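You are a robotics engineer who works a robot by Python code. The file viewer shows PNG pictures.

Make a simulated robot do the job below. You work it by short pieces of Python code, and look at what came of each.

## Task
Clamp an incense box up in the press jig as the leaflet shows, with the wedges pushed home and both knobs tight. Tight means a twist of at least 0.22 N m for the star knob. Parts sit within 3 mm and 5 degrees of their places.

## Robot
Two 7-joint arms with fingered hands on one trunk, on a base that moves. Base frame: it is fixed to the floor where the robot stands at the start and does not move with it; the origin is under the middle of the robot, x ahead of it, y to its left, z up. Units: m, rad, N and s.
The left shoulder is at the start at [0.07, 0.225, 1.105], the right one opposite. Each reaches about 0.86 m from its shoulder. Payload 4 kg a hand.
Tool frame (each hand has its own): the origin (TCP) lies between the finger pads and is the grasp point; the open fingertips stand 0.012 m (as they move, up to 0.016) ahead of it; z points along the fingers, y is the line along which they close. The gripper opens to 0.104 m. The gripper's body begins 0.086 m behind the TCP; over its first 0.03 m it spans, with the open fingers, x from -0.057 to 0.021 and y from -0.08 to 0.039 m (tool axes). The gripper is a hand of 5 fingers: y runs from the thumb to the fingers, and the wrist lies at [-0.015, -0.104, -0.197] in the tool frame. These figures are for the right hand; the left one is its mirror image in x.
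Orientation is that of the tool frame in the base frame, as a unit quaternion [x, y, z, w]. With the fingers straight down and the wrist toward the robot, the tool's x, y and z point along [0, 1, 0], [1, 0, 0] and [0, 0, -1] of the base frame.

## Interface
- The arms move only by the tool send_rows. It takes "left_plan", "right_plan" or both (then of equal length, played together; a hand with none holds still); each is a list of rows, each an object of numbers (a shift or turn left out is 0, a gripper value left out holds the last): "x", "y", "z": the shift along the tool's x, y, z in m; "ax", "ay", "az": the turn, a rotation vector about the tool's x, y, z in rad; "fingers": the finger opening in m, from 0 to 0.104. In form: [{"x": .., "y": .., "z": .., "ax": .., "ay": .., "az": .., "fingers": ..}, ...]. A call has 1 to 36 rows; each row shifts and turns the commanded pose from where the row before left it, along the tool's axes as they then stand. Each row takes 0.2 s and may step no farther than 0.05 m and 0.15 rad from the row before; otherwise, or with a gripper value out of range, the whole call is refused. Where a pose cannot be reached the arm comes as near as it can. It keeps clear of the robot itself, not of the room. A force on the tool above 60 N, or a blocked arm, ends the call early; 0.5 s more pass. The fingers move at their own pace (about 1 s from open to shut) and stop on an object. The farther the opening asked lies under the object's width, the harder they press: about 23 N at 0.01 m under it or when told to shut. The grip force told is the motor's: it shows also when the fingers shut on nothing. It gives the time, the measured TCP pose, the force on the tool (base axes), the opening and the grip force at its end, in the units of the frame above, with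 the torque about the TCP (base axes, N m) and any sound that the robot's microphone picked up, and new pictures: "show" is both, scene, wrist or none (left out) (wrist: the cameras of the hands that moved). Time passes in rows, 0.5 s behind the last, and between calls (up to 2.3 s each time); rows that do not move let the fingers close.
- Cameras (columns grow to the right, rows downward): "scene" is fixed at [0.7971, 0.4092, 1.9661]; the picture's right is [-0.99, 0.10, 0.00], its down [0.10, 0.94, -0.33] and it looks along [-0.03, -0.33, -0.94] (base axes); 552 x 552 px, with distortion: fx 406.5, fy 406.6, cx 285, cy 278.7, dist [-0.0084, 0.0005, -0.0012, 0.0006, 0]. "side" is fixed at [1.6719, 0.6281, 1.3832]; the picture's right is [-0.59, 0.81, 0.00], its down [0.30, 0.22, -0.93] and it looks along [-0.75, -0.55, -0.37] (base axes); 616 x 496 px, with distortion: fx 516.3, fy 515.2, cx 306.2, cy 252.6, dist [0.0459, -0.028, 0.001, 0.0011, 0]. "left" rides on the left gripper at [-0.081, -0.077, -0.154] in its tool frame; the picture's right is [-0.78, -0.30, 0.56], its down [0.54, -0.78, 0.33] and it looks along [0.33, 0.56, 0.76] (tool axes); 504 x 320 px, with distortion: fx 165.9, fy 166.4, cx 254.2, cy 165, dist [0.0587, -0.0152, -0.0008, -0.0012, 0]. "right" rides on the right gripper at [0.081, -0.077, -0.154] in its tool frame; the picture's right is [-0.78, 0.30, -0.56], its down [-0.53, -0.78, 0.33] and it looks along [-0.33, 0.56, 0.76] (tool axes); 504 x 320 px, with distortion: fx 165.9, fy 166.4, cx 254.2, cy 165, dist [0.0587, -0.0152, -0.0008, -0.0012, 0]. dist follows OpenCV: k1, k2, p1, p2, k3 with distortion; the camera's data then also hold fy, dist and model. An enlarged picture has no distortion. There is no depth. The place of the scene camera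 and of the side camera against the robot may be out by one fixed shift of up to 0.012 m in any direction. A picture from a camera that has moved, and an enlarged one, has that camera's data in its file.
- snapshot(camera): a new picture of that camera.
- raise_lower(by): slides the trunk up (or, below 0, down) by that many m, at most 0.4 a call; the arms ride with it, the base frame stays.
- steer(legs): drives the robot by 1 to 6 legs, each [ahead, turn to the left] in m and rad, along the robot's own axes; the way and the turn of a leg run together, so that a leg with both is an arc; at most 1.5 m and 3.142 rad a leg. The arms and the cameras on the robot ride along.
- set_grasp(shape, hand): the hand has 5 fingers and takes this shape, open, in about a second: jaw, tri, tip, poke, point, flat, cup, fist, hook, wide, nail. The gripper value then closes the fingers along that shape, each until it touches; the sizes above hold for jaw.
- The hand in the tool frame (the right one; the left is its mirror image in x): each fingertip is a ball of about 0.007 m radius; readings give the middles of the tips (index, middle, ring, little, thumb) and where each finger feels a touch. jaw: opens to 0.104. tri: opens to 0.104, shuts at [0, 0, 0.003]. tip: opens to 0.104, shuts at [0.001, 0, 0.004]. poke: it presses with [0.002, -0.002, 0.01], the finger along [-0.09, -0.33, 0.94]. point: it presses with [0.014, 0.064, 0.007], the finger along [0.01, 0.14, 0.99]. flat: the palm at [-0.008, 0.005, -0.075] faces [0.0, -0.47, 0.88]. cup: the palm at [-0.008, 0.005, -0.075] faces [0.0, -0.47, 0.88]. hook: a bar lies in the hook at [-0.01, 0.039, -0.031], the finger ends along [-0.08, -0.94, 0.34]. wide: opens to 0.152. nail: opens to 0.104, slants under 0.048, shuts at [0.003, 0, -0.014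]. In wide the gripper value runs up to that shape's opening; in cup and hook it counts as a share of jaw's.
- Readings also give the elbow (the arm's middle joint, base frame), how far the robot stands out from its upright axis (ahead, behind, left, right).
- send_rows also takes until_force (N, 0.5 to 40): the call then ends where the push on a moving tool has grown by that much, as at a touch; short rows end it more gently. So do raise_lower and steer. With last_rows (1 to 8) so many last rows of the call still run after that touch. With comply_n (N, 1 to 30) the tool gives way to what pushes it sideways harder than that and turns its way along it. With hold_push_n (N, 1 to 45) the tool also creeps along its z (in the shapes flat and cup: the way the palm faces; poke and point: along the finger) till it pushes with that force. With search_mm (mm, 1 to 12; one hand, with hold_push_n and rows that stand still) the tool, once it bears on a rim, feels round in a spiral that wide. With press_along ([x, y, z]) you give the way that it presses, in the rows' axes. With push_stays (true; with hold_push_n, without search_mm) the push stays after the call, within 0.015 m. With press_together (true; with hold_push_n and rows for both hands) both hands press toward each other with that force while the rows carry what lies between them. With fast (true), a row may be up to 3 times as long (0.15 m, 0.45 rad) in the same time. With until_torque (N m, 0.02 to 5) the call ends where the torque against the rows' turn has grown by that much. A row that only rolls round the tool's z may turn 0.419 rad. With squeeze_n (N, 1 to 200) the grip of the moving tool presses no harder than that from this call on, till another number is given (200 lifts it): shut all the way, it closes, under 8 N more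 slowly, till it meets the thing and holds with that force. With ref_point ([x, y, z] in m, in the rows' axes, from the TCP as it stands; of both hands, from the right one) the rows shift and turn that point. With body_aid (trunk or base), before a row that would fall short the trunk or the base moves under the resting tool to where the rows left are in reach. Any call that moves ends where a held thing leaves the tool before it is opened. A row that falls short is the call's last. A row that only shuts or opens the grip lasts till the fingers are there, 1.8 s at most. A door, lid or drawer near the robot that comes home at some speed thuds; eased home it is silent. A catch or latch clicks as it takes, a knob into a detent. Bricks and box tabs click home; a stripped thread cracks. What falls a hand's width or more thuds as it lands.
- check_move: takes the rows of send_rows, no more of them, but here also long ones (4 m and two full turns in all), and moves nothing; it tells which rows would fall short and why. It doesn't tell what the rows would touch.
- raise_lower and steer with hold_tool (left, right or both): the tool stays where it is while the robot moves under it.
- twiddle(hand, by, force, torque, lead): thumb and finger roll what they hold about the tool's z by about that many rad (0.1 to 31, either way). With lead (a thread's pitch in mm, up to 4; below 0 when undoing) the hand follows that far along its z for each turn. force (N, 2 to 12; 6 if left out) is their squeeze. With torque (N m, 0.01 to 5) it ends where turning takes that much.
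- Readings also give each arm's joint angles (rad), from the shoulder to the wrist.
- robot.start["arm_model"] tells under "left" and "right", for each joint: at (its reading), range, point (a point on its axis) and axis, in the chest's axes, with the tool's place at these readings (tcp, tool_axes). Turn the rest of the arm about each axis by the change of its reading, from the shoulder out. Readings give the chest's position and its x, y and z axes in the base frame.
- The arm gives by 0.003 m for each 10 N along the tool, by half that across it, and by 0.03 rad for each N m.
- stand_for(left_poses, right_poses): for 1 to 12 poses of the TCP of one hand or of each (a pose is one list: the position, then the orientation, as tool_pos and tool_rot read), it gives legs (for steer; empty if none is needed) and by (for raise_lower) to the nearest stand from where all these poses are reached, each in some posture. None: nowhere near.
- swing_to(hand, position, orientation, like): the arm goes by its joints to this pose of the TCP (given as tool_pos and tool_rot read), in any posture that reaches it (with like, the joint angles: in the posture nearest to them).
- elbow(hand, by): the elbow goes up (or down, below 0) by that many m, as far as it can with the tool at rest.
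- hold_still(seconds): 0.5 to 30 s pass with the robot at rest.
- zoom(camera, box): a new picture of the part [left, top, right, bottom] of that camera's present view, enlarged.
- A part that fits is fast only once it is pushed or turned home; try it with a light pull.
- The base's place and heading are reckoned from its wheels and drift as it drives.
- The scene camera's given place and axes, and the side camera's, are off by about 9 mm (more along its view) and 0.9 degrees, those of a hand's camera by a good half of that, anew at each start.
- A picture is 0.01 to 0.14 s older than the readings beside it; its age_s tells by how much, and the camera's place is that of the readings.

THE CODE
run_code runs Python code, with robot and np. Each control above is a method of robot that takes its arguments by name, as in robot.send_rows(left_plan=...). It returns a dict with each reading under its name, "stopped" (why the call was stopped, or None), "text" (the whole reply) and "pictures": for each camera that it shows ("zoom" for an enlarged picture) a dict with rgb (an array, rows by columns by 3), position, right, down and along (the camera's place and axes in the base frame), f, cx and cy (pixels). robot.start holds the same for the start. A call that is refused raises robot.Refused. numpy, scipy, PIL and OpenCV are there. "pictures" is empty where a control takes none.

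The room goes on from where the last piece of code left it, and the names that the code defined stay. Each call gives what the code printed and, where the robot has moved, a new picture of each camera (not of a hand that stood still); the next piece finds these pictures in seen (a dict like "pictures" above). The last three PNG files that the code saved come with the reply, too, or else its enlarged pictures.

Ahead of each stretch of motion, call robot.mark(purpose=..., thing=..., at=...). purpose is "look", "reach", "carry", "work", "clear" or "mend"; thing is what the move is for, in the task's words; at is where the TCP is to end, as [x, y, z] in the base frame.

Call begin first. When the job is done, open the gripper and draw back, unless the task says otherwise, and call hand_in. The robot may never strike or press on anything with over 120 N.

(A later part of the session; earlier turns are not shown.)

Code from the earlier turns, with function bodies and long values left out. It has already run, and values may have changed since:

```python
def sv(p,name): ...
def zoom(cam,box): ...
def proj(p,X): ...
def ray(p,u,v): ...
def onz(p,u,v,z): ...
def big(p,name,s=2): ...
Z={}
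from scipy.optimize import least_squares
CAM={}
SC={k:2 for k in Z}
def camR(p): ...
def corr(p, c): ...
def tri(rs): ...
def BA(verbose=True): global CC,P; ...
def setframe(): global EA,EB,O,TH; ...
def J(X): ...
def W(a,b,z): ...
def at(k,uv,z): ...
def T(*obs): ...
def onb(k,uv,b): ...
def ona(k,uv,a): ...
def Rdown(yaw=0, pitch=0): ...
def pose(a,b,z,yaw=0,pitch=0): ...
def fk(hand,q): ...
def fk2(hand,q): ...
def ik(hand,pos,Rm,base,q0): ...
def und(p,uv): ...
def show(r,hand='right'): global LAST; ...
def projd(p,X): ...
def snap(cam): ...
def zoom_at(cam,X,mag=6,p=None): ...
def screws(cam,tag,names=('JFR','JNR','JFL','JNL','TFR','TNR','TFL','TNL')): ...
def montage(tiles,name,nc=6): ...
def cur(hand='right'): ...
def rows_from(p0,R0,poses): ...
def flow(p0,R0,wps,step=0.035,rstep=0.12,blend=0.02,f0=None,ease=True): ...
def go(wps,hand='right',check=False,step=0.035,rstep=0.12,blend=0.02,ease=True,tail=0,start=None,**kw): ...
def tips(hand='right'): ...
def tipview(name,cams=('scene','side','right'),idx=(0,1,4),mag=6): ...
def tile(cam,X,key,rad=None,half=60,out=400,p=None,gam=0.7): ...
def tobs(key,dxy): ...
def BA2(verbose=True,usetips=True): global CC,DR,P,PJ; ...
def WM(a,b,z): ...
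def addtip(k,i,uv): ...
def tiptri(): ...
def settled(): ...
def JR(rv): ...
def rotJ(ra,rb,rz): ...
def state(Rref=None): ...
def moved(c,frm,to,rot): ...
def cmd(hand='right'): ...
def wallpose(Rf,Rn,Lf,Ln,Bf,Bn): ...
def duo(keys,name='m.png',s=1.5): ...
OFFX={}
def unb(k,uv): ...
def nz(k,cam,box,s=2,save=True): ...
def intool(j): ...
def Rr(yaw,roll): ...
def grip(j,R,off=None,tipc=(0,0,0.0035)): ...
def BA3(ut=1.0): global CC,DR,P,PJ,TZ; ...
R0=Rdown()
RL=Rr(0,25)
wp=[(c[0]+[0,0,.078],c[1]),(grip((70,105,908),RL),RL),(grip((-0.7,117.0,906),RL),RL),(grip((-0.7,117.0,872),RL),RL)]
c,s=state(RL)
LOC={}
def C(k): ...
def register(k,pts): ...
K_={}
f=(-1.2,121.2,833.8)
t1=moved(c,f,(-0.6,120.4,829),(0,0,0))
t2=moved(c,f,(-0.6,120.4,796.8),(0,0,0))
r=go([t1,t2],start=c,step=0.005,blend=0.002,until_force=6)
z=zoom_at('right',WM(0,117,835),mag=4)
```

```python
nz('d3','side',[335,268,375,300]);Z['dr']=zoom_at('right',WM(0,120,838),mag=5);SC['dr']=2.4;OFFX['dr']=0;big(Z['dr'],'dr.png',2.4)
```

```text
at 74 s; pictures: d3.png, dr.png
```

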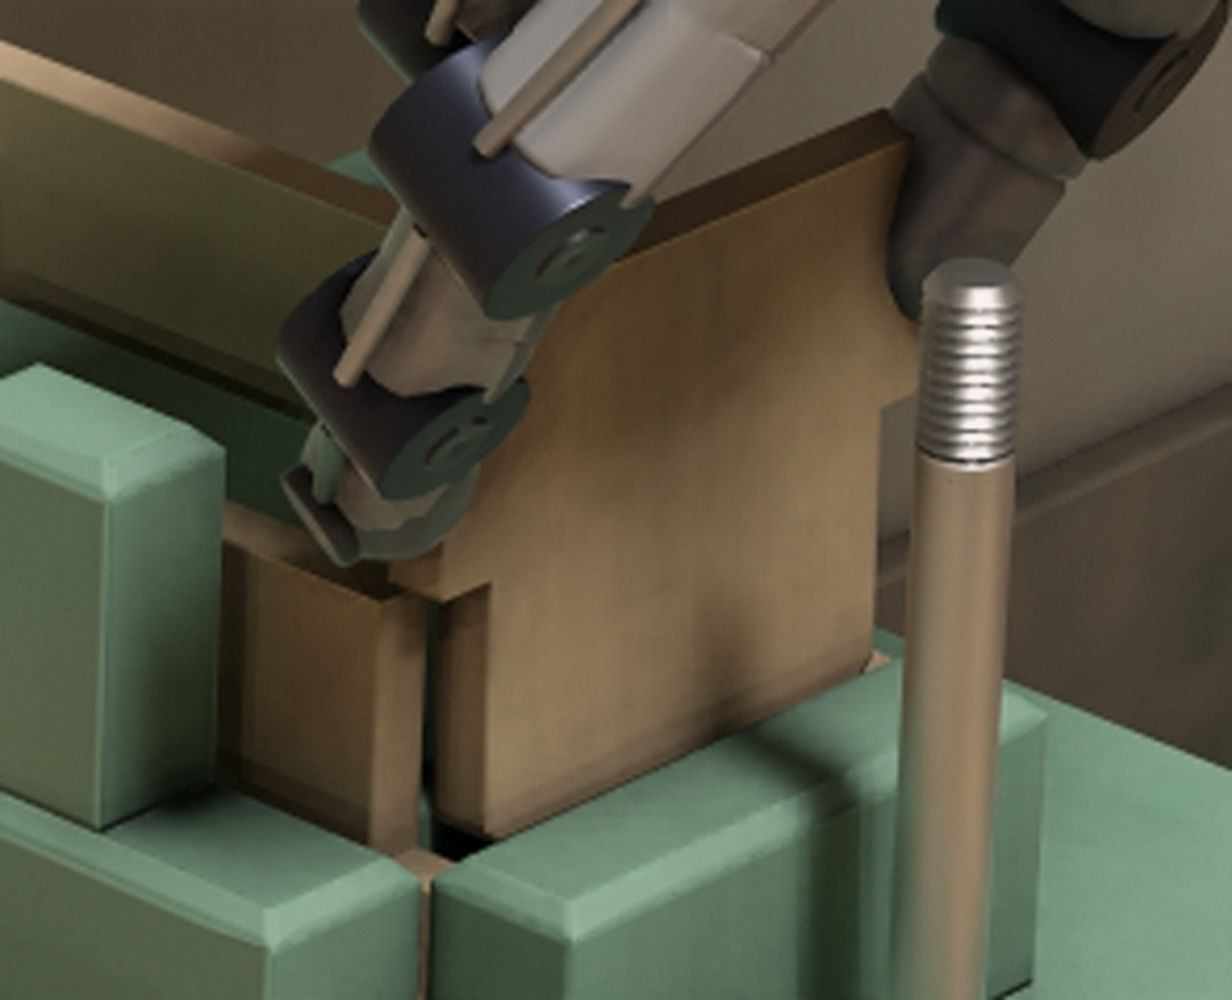

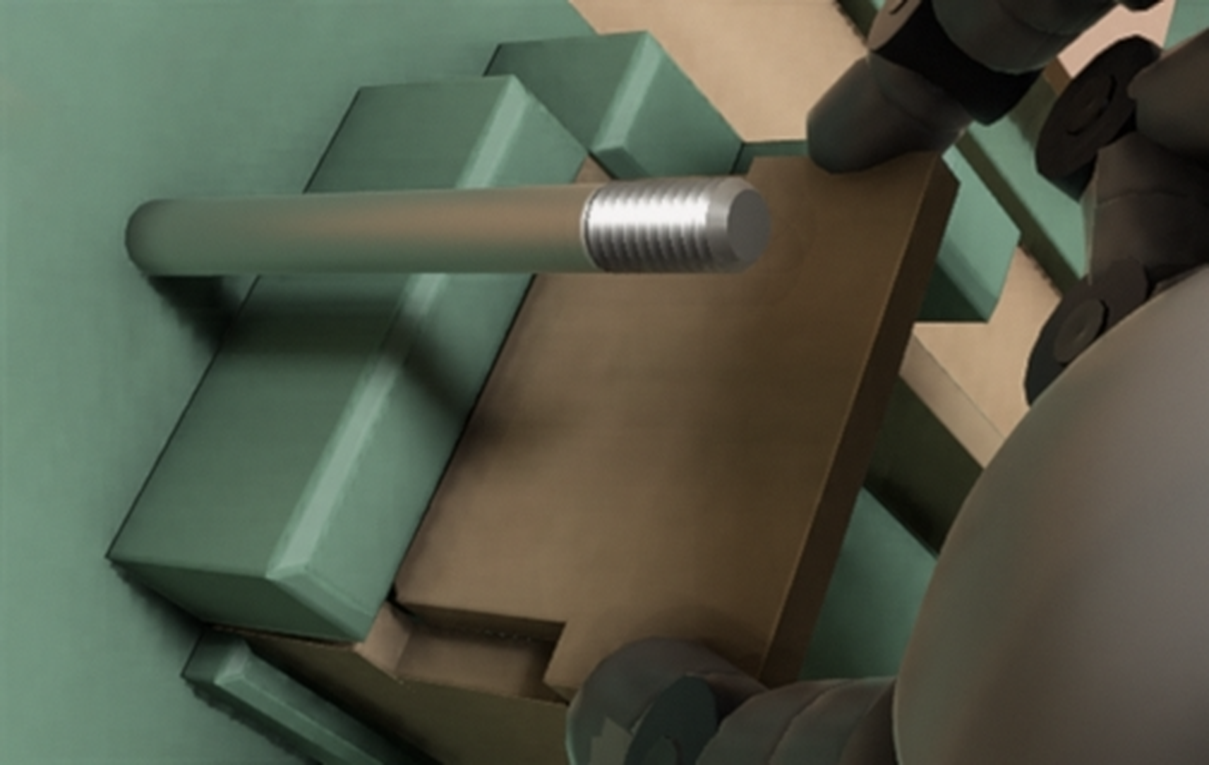

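```python
register('dr',[(K_['stud'],(747,227)),(K_['stopNLb'],(107,556)),(K_['stopNL'],(268,577)),(K_['stopFL'],(512,75)),(K_['stopFLb'],(360,88)),(K_['fenceFL'],(645,32)),(K_['fenceFLb'],(498,45))])
for n,o in [('top near out',[('dr',(757,680)),('d3',(911,138))]),('notch near',[('dr',(566,622)),('d3',(881,408))]),('bot near ch',[('dr',(399,600)),('d3',(872,655))]),('tab far',[('dr',(754,157)),('d3',(441,601))])]:print(n,*T(*o))
print('far inner tab',ona('d3',(389,583),.0285),'far bot out',ona('d3',(486,835),.0228),'in',ona('d3',(437,815),.0228),'far wall end',ona('d3',(381,600),.0288))
for z in (.866,.867,.868):print('top far',at('dr',(940,155),z),at('dr',(959,183),z))
c,s=state(RL)
```

```text
reg dr [-0.0012 -0.0001 -0.0014 -0.0015  0.0034  0.0016] 1.6
top near out [-27.6 119.4 867.5] [0.1 0.1]
notch near [-24.9 120.  844.9] [0. 0.]
bot near ch [-24.8 120.4 823.3] [0. 0.]
tab far [ 27.7 119.6 845.1] [0. 0.]
far inner tab [ 28.5 115.  845.2] far bot out [ 22.8 121.  823.7] in [ 22.8 115.9 823.6] far wall end [ 28.8 114.5 843.7]
top far [ 29.5156 116.0854 866.    ] [ 29.1976 111.4658 866.    ]
top far [ 28.5493 117.4004 867.    ] [ 28.2342 112.8235 867.    ]
top far [ 27.5829 118.7154 868.    ] [ 27.2707 114.1813 868.    ]
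cmd [ -0.1 117.9 860.3] [ 0.0002  0.0005 -0.0009]
now [  0.7 120.  859.7] [ 0.006  -0.0005 -0.0017]
at 74 s; pictures: scene, side
```

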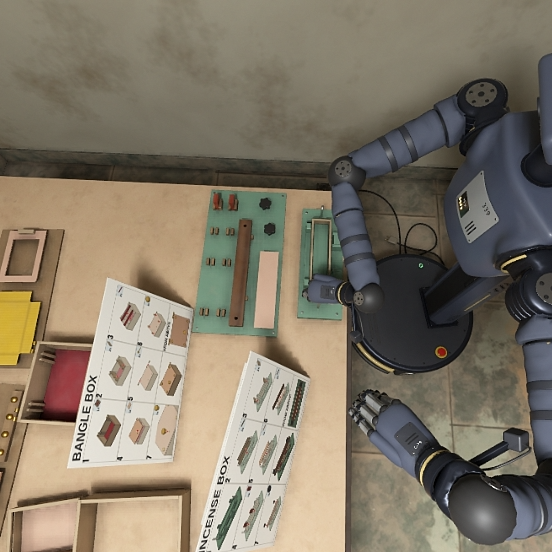

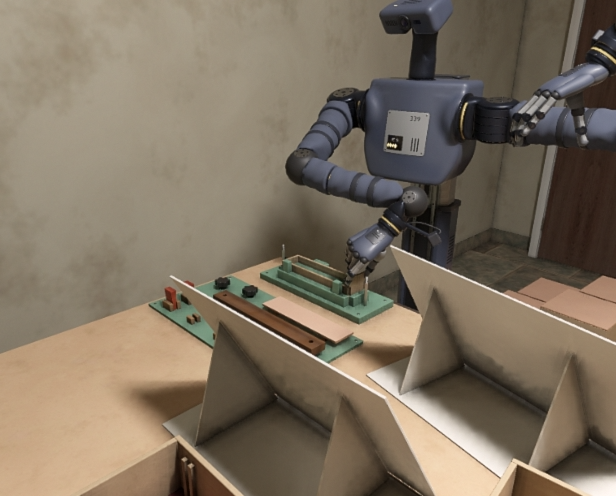

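```python
robot.mark(purpose='mend',thing='second end wall',at=list(grip((-0.5,117.4,832),RL)))
f=(-1.05,120.5,821.6)
t1=moved(c,f,(-0.6,120.1,822.2),(-0.075,0,0));t2=moved(c,f,(-0.6,120.1,818.0),(-0.07,0,0));t3=moved(c,f,(-0.6,120.4,811.0),(-0.035,0,0));t4=moved(c,f,(-0.6,120.5,797.2),(-0.028,0,0))
rows=rows_from(*c,[t1,t1]+flow(*t1,[t2,t3,t4],step=0.004,blend=0.001,ease=False))
r=show(robot.send_rows(right_plan=rows,until_force=5));print(r['right_fingertips'])
nz('d3','side',[325,260,385,308],save=False);z=zoom_at('right',WM(0,117,835),mag=4);Z['dr']=z;duo(['d3','dr'],s=1.3)
```

```text
t 76.2 stop None J [  1.7 119.4 836.8] F [1.0, 0.5, 0.7] Tq [-0.02, -0.04, -0.02] open 0.0488 grip 12.0
{'right_touch': [[-0.0005, 0.0268, 0.0034], None, None, None, [-0.0001, -0.0307, 0.0024]], "right joints allow a turn about the tool's z of": [0.349, -2.793]}
[[0.0004, 0.0308, 0.0044], [-0.009, -0.0016, -0.0584], [-0.025, -0.0039, -0.0659], [-0.0373, -0.0063, -0.0707], [0.0, -0.0338, 0.0023]]
{'d3': 0, 'dr': 801}
at 76 s; pictures: scene, right, side, m.png
```

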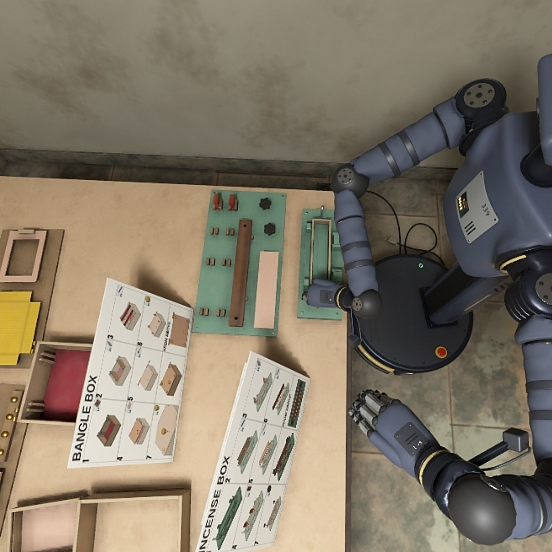

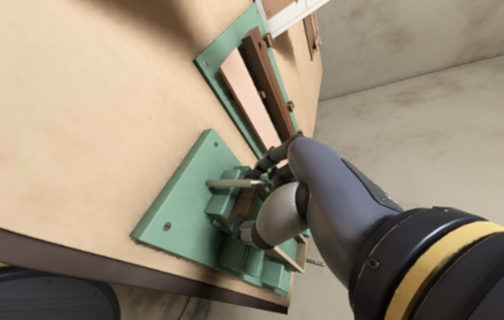

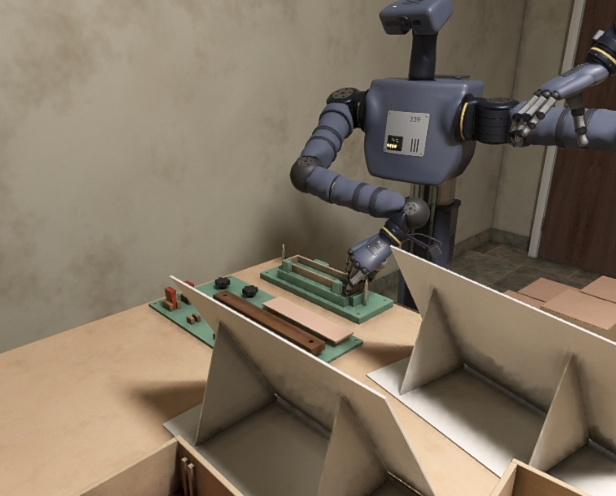

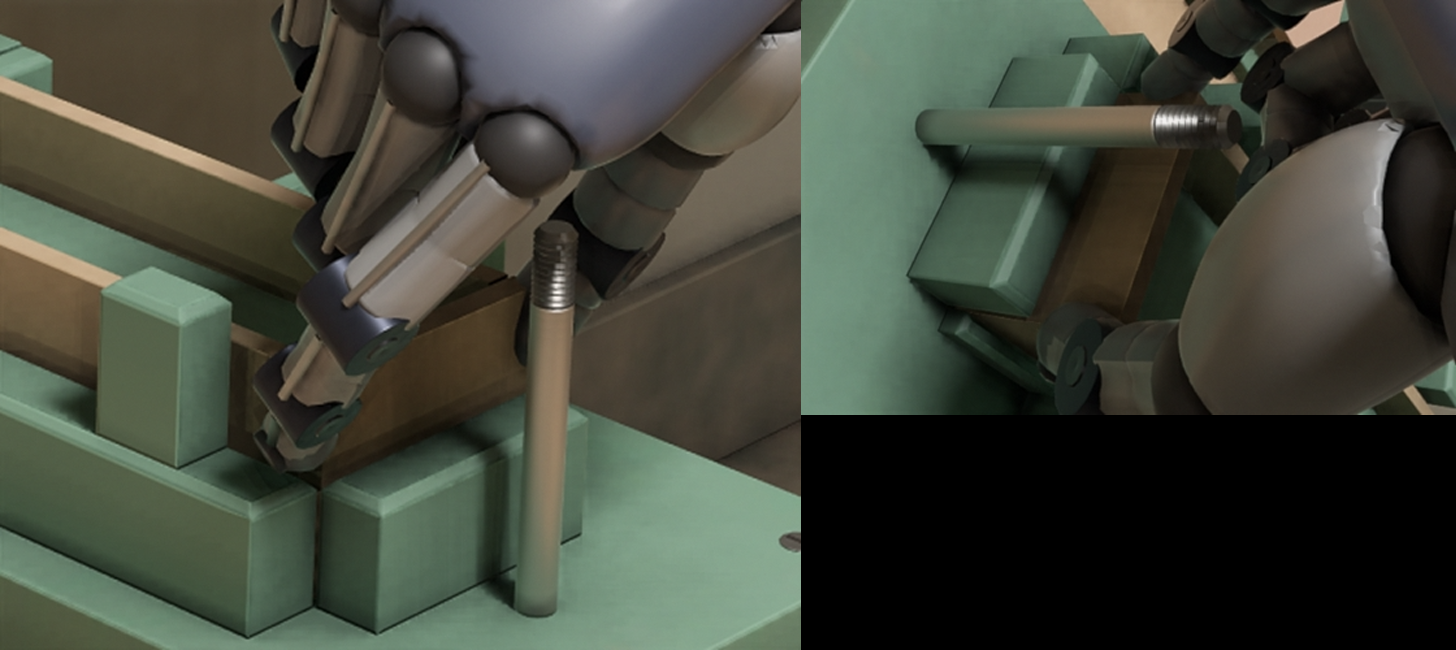

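```python
robot.mark(purpose='clear',thing='second end wall',at=list(grip((0,117.4,895),RL)))
r=show(robot.send_rows(right_plan=[{'fingers':0.072}]))
c=cmd()
gW1=grip((335.2,-180.2,831.7),R0)
robot.mark(purpose='reach',thing='wedge',at=list(gW1))
r=go([(c[0]+[0,0,.062],c[1],0.072),(WM(50,80,905),Rr(0,20),0.072),(gW1+[0,0,.07],R0,0.03),(gW1+[0,0,.022],R0,0.03)],start=c,step=0.038,rstep=0.14,blend=0.018)
print(r['right_fingertips'])
c,s=state()
print([(J(t)*1000).round(1) for t in tips()[[0,4]]])
nz('d1','scene',[295,205,345,255],save=False);nz('d2','scene',[293,262,343,312],save=False);duo(['d1','d2'],s=1.3)
tipview('b',cams=('scene','side'),idx=(0,4))
```

```text
t 77.8 stop None J [ -0.9 118.3 836.3] F [-0.1, 1.1, 0.2] Tq [-0.01, 0.0, 0.01] open 0.0699 grip 0.1
{'left_mean force': [0.06, 0.09, -0.14], 'right_mean force': [0.74, -0.09, 0.53], "right joints allow a turn about the tool's z of": [0.349, -2.793]}
t 81.6 stop None J [ 334.7 -181.   856.3] F [-0.4, -0.9, 1.0] Tq [-0.01, 0.0, -0.02] open 0.0305 grip 0.1
{"right joints allow a turn about the tool's z of": [1.047, -0.873]}
[[-0.0003, 0.0213, 0.004], [-0.0092, -0.0042, -0.0483], [-0.0247, -0.0067, -0.0556], [-0.0357, -0.008, -0.062], [-0.0001, -0.0229, 0.0035]]
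cmd [ 335.2 -180.3  857. ] [ 0.0007 -0.0007 -0.0002]
now [ 335.  -179.2  858.4] [ 0.0023  0.0021 -0.0044]
[array([ 356. , -181.4,  852.3]), array([ 311.8, -181. ,  852.8])]
{'d1': 0, 'd2': 718}
scene 0 [471.1 550.1] 26.9
scene 4 [639.3 557.9] 26.9
side 0 [514.9 543.9] 35.6
side 4 [713.2 476.9] 34.8
at 82 s; pictures: scene, right, side, m.png, bscene.png, bside.png
```

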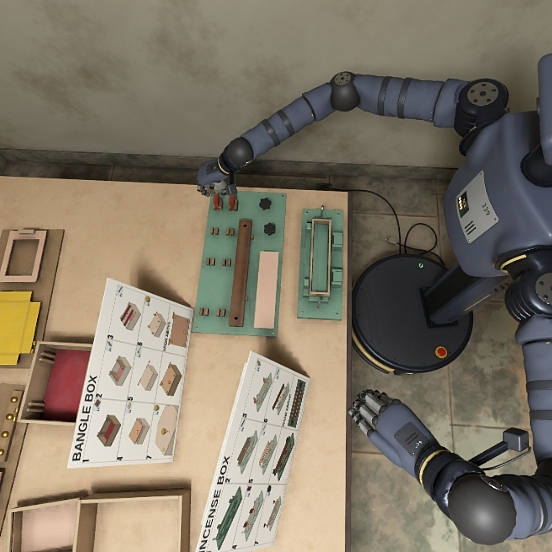

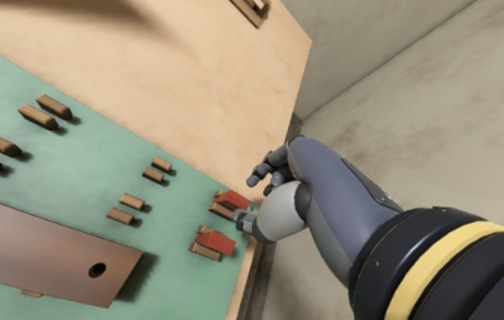

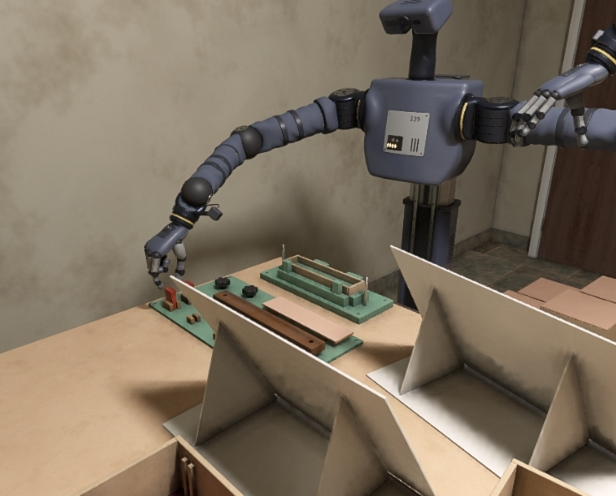

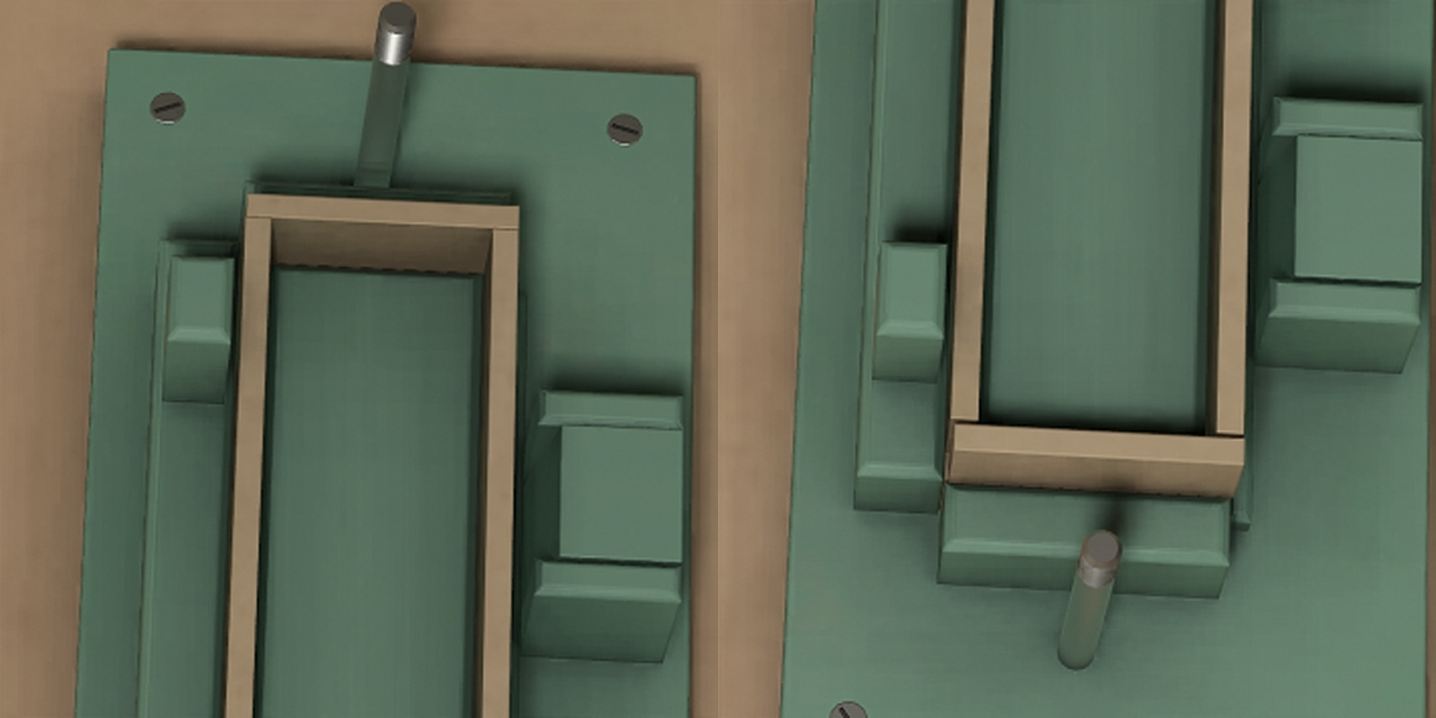

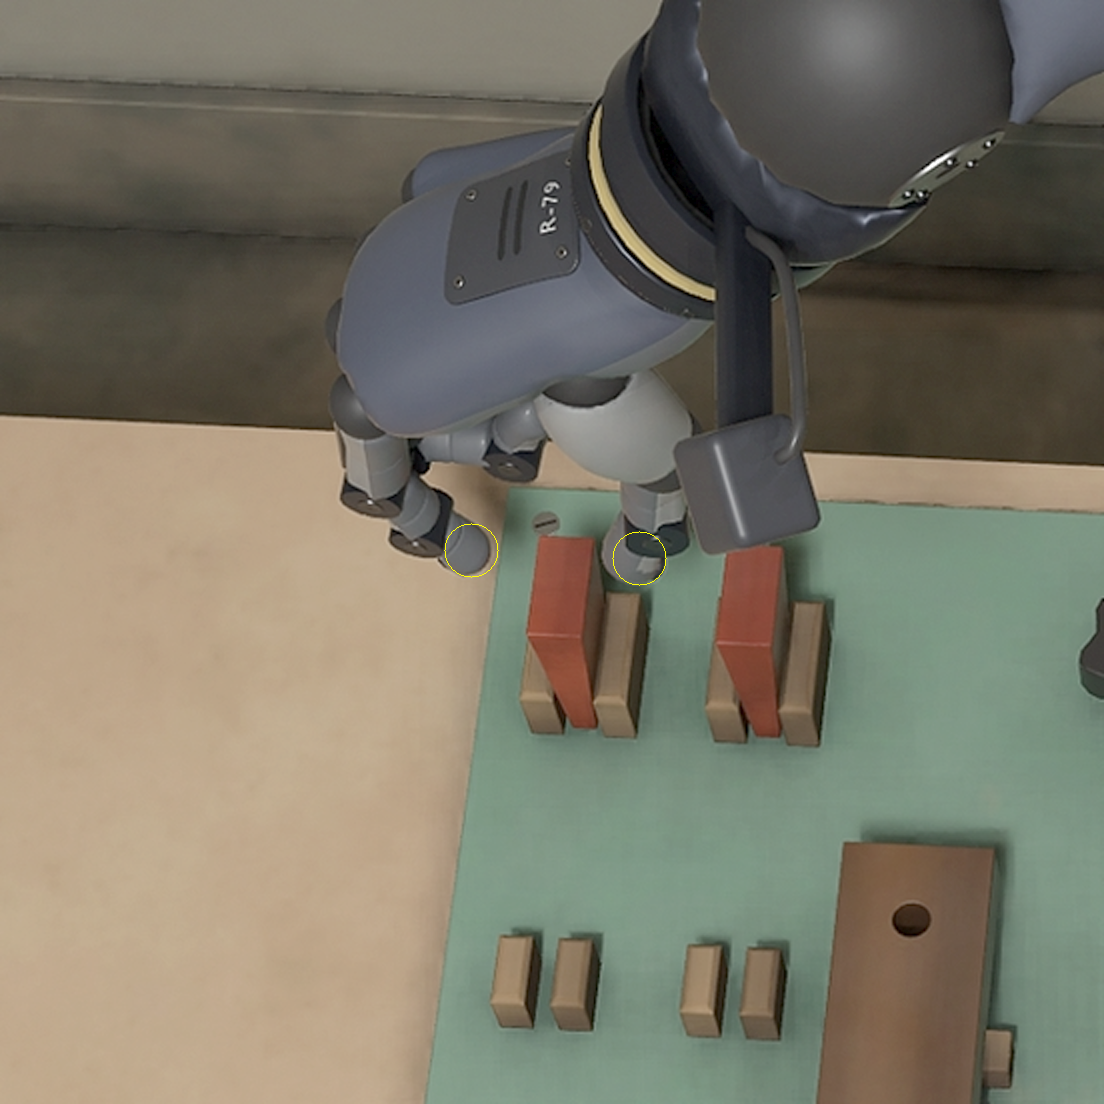

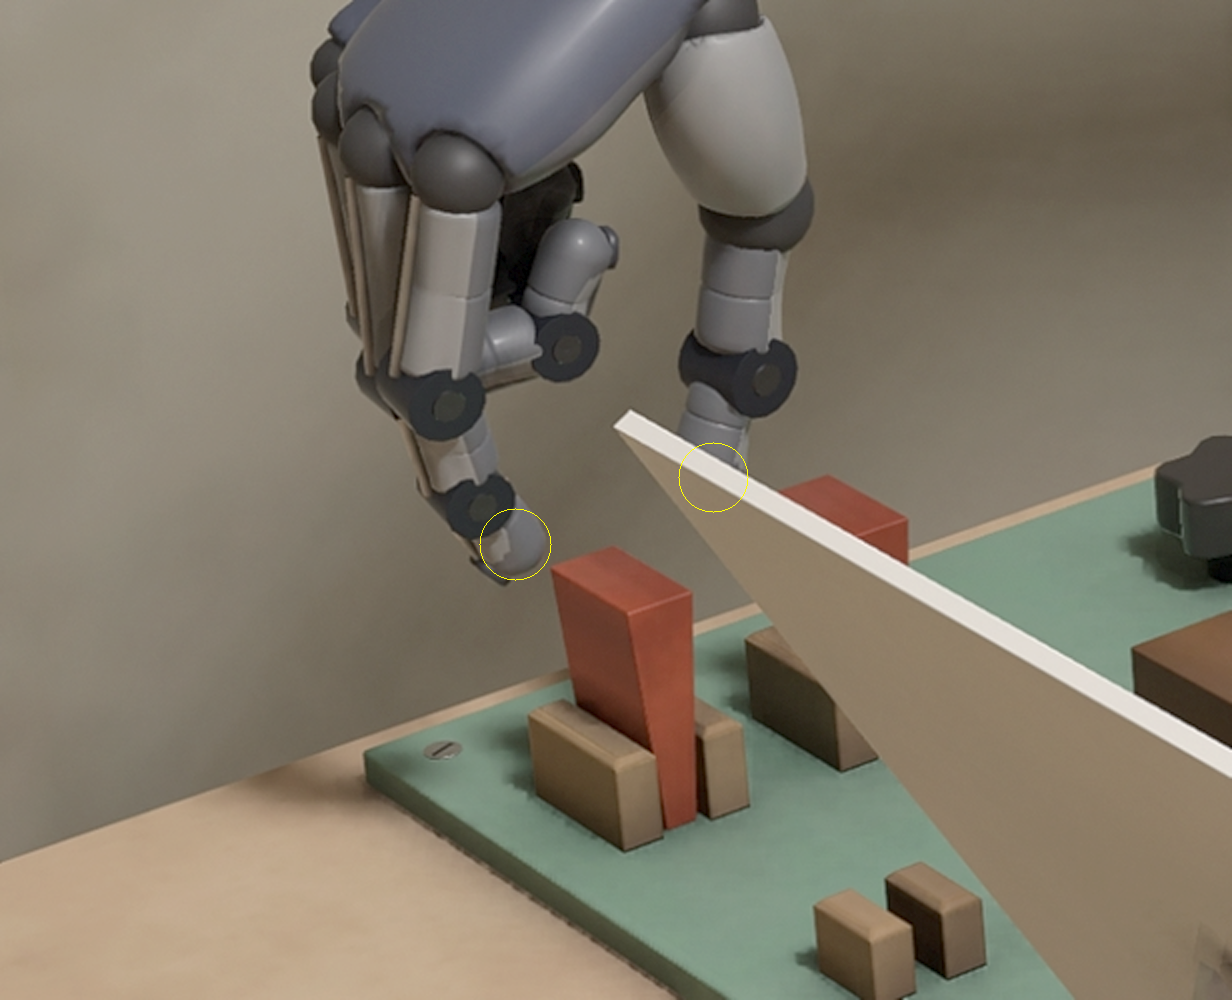

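```python
print('L end wall',[at('d2',u,.844).round(1) for u in [(955,423),(953,448),(1244,438),(1244,463)]],'near wall',at('d2',(1244,433),.844),at('d1',(519,231),.844),'pocket R',at('d1',(562,426),.831),at('d1',(560,556),.831))
r=go([(gW1+[0,0,.0005],R0)],start=c,step=0.012)
r=show(robot.send_rows(right_plan=[{'fingers':0.0}],squeeze_n=15))
p,R=cur();print([(J(p+R@np.array(t))*1000).round(1) for t in r.get('right_touch',[]) if t is not None])
if r['right_touch'][0] is not None and r['right_touch'][4] is not None:
    c=cmd();TILT=(0,-0.081,0);wtop=(334.7,-180.1,837.7)
    robot.mark(purpose='carry',thing='wedge',at=list(moved(c,wtop,(-37.7,60,858),TILT)[0]))
    r=go([(c[0]+[0,0,.075],c[1]),moved(c,wtop,(-38.5,60,915),TILT),moved(c,wtop,(-39,60,888),TILT)],start=c,step=0.035,blend=0.018)
    c,s=state()
    nz('d1','scene',[312,250,357,295]);nz('d3','side',[325,240,385,288])
```

```text
L end wall [array([ 28. , 114.7, 844. ]), array([ 28.2, 120. , 844. ]), array([-29.8, 114.7, 844. ]), array([-30., 120., 844.])] near wall [-29.8195 113.6722 844.    ] [ -29.3462 -114.2458  844.    ] pocket R [-40.5425 -75.2095 831.    ] [-40.6628 -44.9052 831.    ]
t 82.7 stop None J [ 335.4 -180.8  836.2] F [0.1, -0.2, 0.4] Tq [0.03, 0.03, 0.0] open 0.0305 grip 0.0
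{"right joints allow a turn about the tool's z of": [1.047, -0.873]}
t 85.0 stop None J [ 335.1 -181.1  836.4] F [0.4, -0.3, 0.7] Tq [-0.01, -0.03, 0.01] open 0.0097 grip 14.6
{'left_mean force': [0.22, 0.08, 0.14], 'right_mean force': [0.24, 0.05, 0.0], 'right_touch': [[0.0013, 0.0048, 0.0031], None, None, None, [0.0016, -0.0081, 0.0012]], "right joints allow a turn about the tool's z of": [1.047, -0.873]}
[array([ 339.9, -179.8,  833.3]), array([ 327. , -179.5,  835.2])]
t 89.1 stop None J [-37.9  59.4 884.9] F [-0.2, -0.6, 0.5] Tq [0.0, 0.0, -0.02] open 0.0097 grip 15.2
{'right_touch': [[0.0007, 0.0045, 0.0033], None, None, None, [0.0007, -0.0099, 0.0023]], "right joints allow a turn about the tool's z of": [0.873, -1.571]}
cmd [-37.9  60.  886.5] [-0.0007 -0.0801 -0.0002]
now [-37.5  61.4 884.9] [ 0.001  -0.0779 -0.0029]
at 89 s; pictures: scene, right, side, d1.png, d3.png
```

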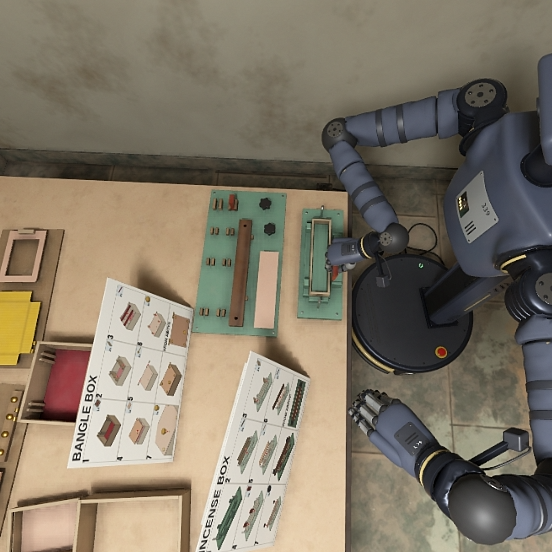

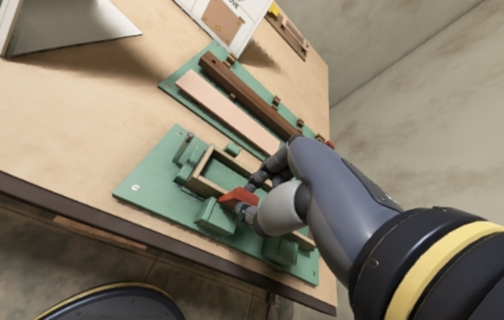

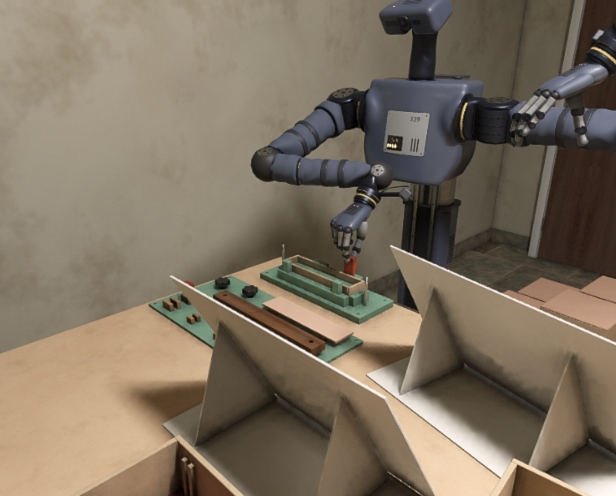

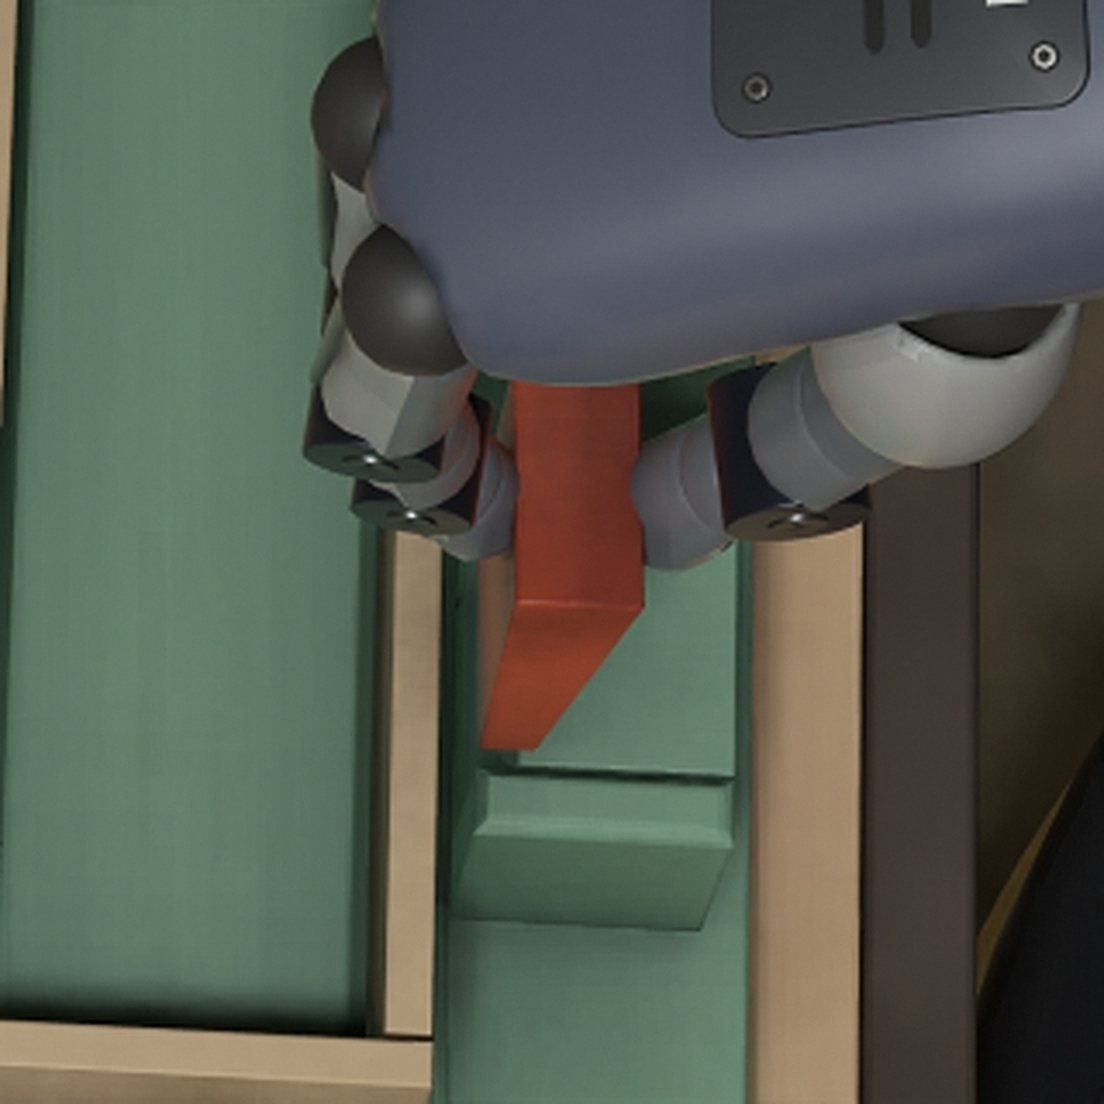

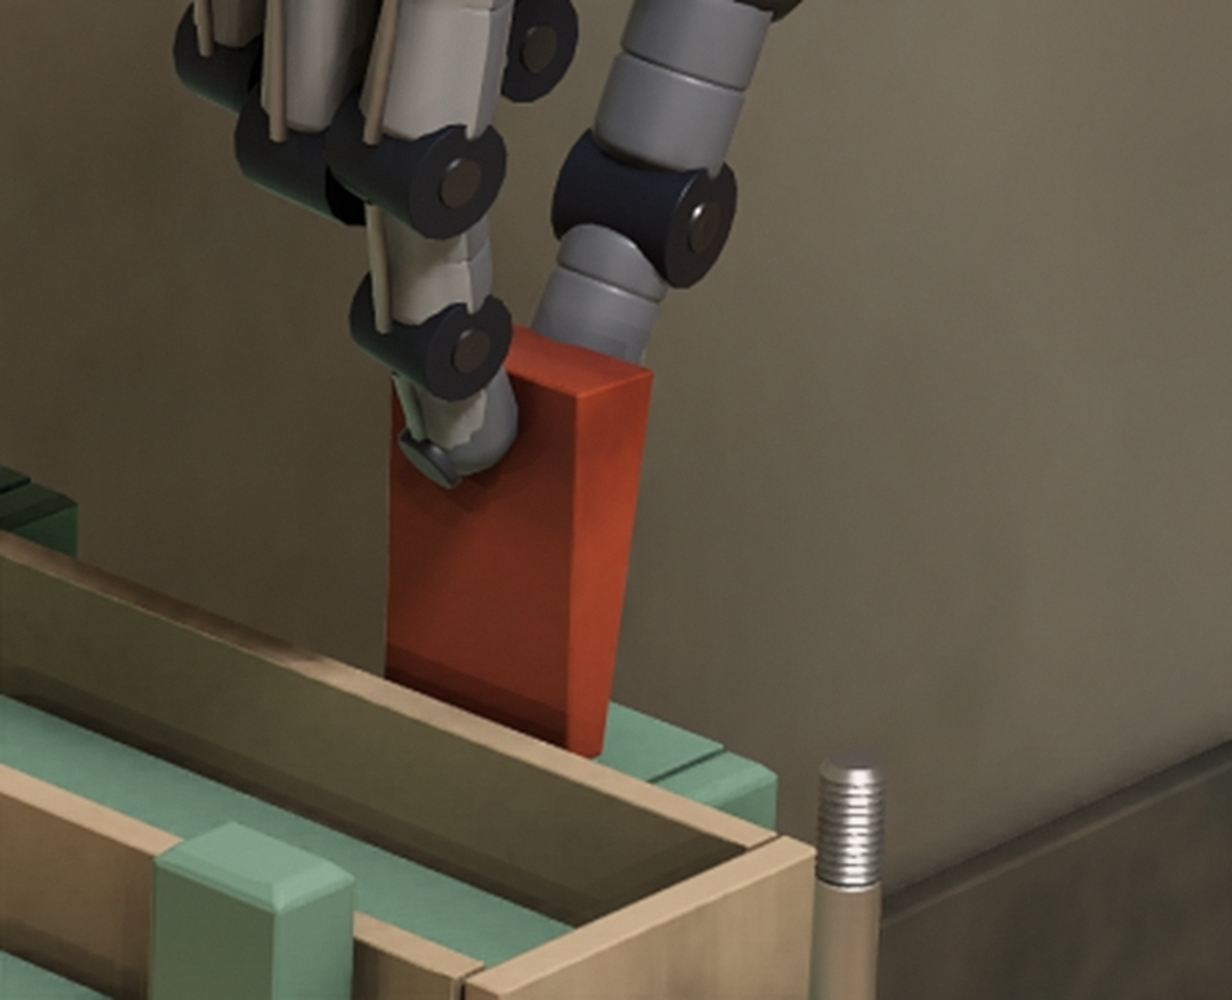

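```python
for n,o in [('top FL',[('d1',(516,601)),('d3',(577,396))]),('top NL',[('d1',(644,605)),('d3',(654,373))]),('bot NL',[('d1',(536,750)),('d3',(602,754))])]:print(n,*T(*o))
print('bot FL',onb('d1',(480,748),.0755),'far edge',at('d1',(513,385),.888),at('d1',(516,601),.888))
print('end wall top',T(('d1',(431,1087)),('d3',(815,850))),'near wall',T(('d1',(431,1034)),('d3',(776,835))))
```

```text
top FL [-34.4  75.4 887.9] [0.1 0.1]
top NL [-49.2  74.8 886.6] [0.3 0.3]
bot NL [-41.8  75.7 838. ] [0. 0.]
bot FL [-35.2  75.5 837.3] far edge [-33.4887  48.9519 888.    ] [-34.3295  75.4048 888.    ]
end wall top (array([-29.7, 119.8, 843.5]), array([0.2, 0.2])) near wall (array([-29.6, 113.5, 843.4]), array([0., 0.]))
at 89 s; pictures: none, as the robot has not moved
```

```python
f=(-33.9,60.3,887.9);rot=(0,-0.014,-0.03)
t1=moved(c,f,(-30.9,60.0,885),rot);t2=moved(c,f,(-30.6,60.0,857.5),rot)
r=go([t1,t2],start=c,step=0.005,blend=0.002,until_force=4)
nz('d1','scene',[312,250,357,295],save=False);nz('d3','side',[325,250,385,298],save=False);duo(['d1','d3'],s=1.3)
```

```text
t 91.1 stop None J [-35.4  60.1 855.9] F [1.0, 0.1, 0.5] Tq [0.01, 0.01, 0.06] open 0.0096 grip 14.5
{'right_touch': [[0.0007, 0.005, 0.0041], None, None, None, [0.001, -0.0086, 0.0022]], "right joints allow a turn about the tool's z of": [0.873, -1.745]}
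{'d1': 0, 'd3': 718}
at 91 s; pictures: scene, right, side, m.png
```

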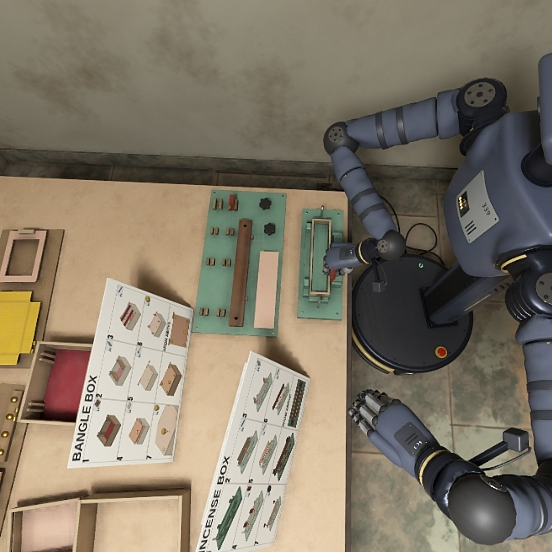

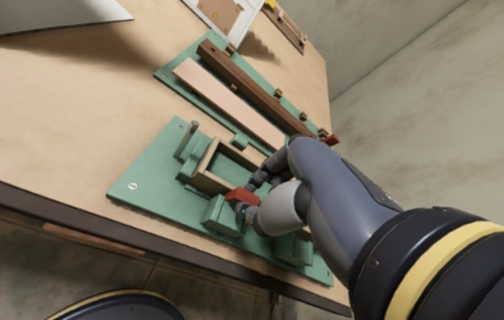

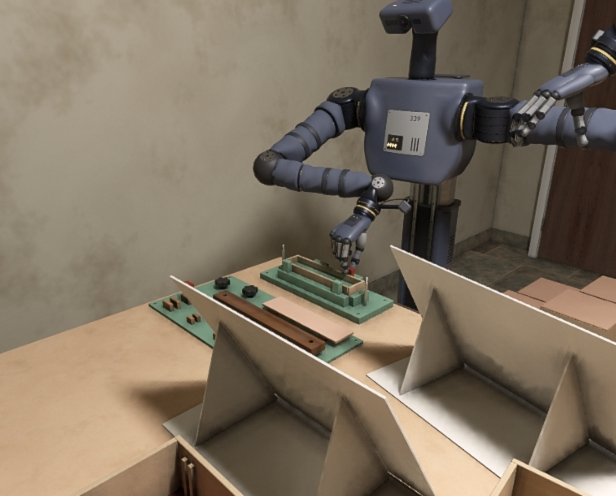

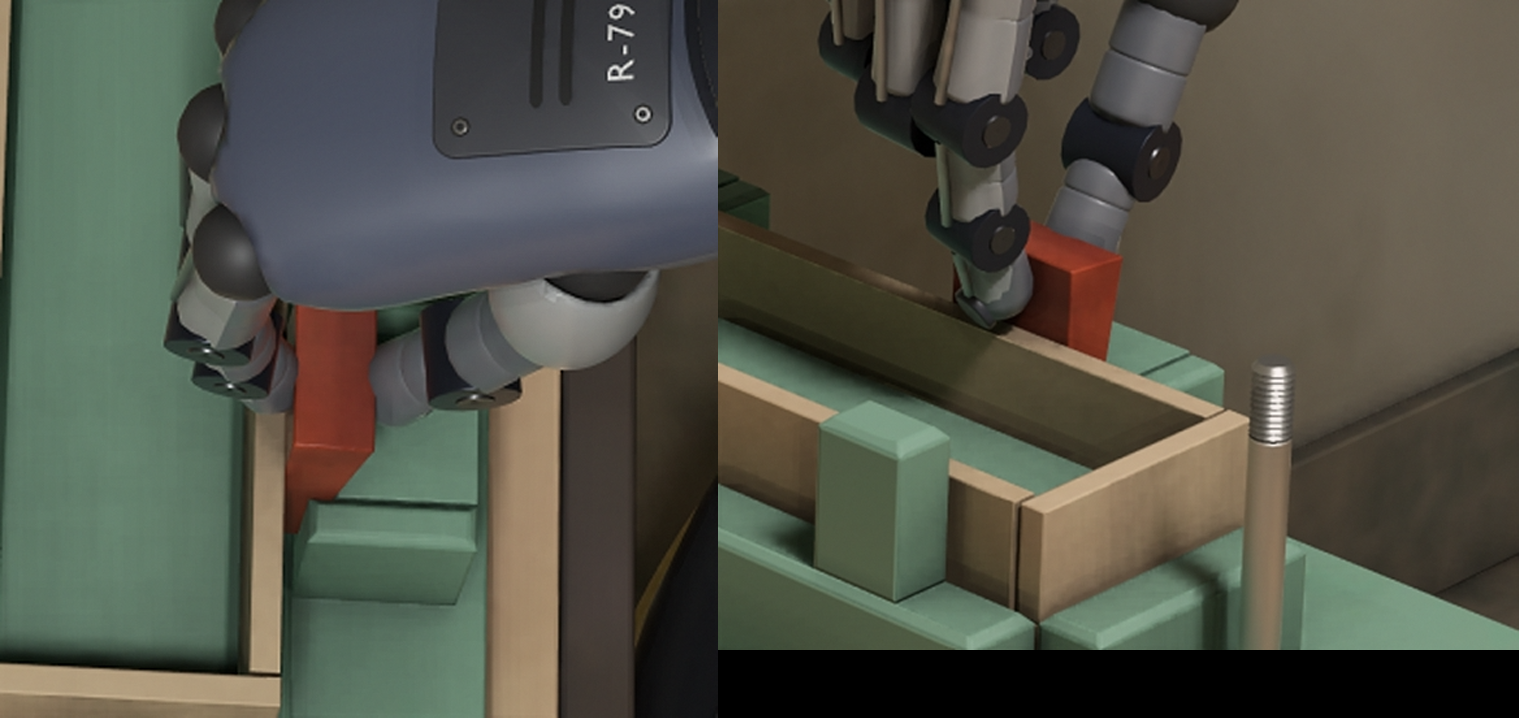

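```python
robot.mark(purpose='clear',thing='wedge',at=list(WM(-35,60,890)))
r=show(robot.send_rows(right_plan=[{'fingers':0.028}]))
c=cmd()
gW2=grip((286.0,-180.4,832.0),R0)
robot.mark(purpose='reach',thing='second wedge',at=list(gW2))
r=go([(c[0]+[0,0,.045],c[1]),(gW2+[0,0,.06],R0),(gW2,R0)],start=c,step=0.036,blend=0.018)
print([(J(t)*1000).round(1) for t in tips()[[0,4]]])
r=show(robot.send_rows(right_plan=[{'fingers':0.0}],squeeze_n=15))
p,R=cur();print([(J(p+R@np.array(t))*1000).round(1) for t in r.get('right_touch',[]) if t is not None])
if r['right_touch'][0] is not None and r['right_touch'][4] is not None:
    c=cmd();TILT=(0,-0.09,-0.015);wtop=(284.85,-180.4,837.7)
    robot.mark(purpose='carry',thing='second wedge',at=list(moved(c,wtop,(-37.7,-60,858),TILT)[0]))
    r=go([(c[0]+[0,0,.075],c[1]),moved(c,wtop,(60,-62,916),TILT),moved(c,wtop,(-38,-60,915),TILT),moved(c,wtop,(-38,-60,890),TILT)],start=c,step=0.035,blend=0.018)
    c,s=state()
    nz('d1','scene',[312,212,357,257]);nz('d3','side',[290,228,350,276])
```

```text
t 92.6 stop None J [-35.8  60.3 856. ] F [0.0, -0.2, 0.1] Tq [-0.02, 0.0, 0.01] open 0.0275 grip 0.0
{'left_mean force': [-0.07, -0.05, -0.07], 'right_mean force': [0.15, -0.07, 0.11], "right joints allow a turn about the tool's z of": [0.873, -1.745]}
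t 96.4 stop None J [ 285.3 -179.5  836.8] F [0.1, -0.7, -0.5] Tq [0.0, 0.02, 0.0] open 0.0276 grip 0.1
{"right joints allow a turn about the tool's z of": [1.396, -1.396]}
[array([ 305.5, -180.2,  833.1]), array([ 263.3, -179.6,  834.4])]
t 97.9 stop None J [ 285.3 -179.6  837.1] F [1.1, -0.3, 0.4] Tq [-0.01, 0.0, 0.01] open 0.0103 grip 15.3
{'left_mean force': [0.0, 0.09, -0.02], 'right_mean force': [0.14, 0.13, 0.03], 'right_touch': [[0.001, 0.006, 0.004], None, None, None, [0.0004, -0.0078, 0.0027]], "right joints allow a turn about the tool's z of": [1.396, -1.396]}
[array([ 291.4, -178.6,  833.1]), array([ 277.6, -179.2,  834.4])]
t 101.4 stop None J [-37.3 -61.2 888.3] F [-0.1, 0.1, 0.4] Tq [-0.02, 0.05, -0.03] open 0.0102 grip 14.8
{'right_touch': [[0.0012, 0.0054, 0.0038], None, None, None, [0.0, -0.0078, 0.0016]], "right joints allow a turn about the tool's z of": [0.873, -1.571]}
cmd [-36.9 -59.7 888. ] [ 0.0004 -0.0901 -0.0164]
now [-37.  -58.8 886.8] [ 0.0046 -0.0903 -0.0176]
at 101 s; pictures: scene, right, side, d1.png, d3.png
```

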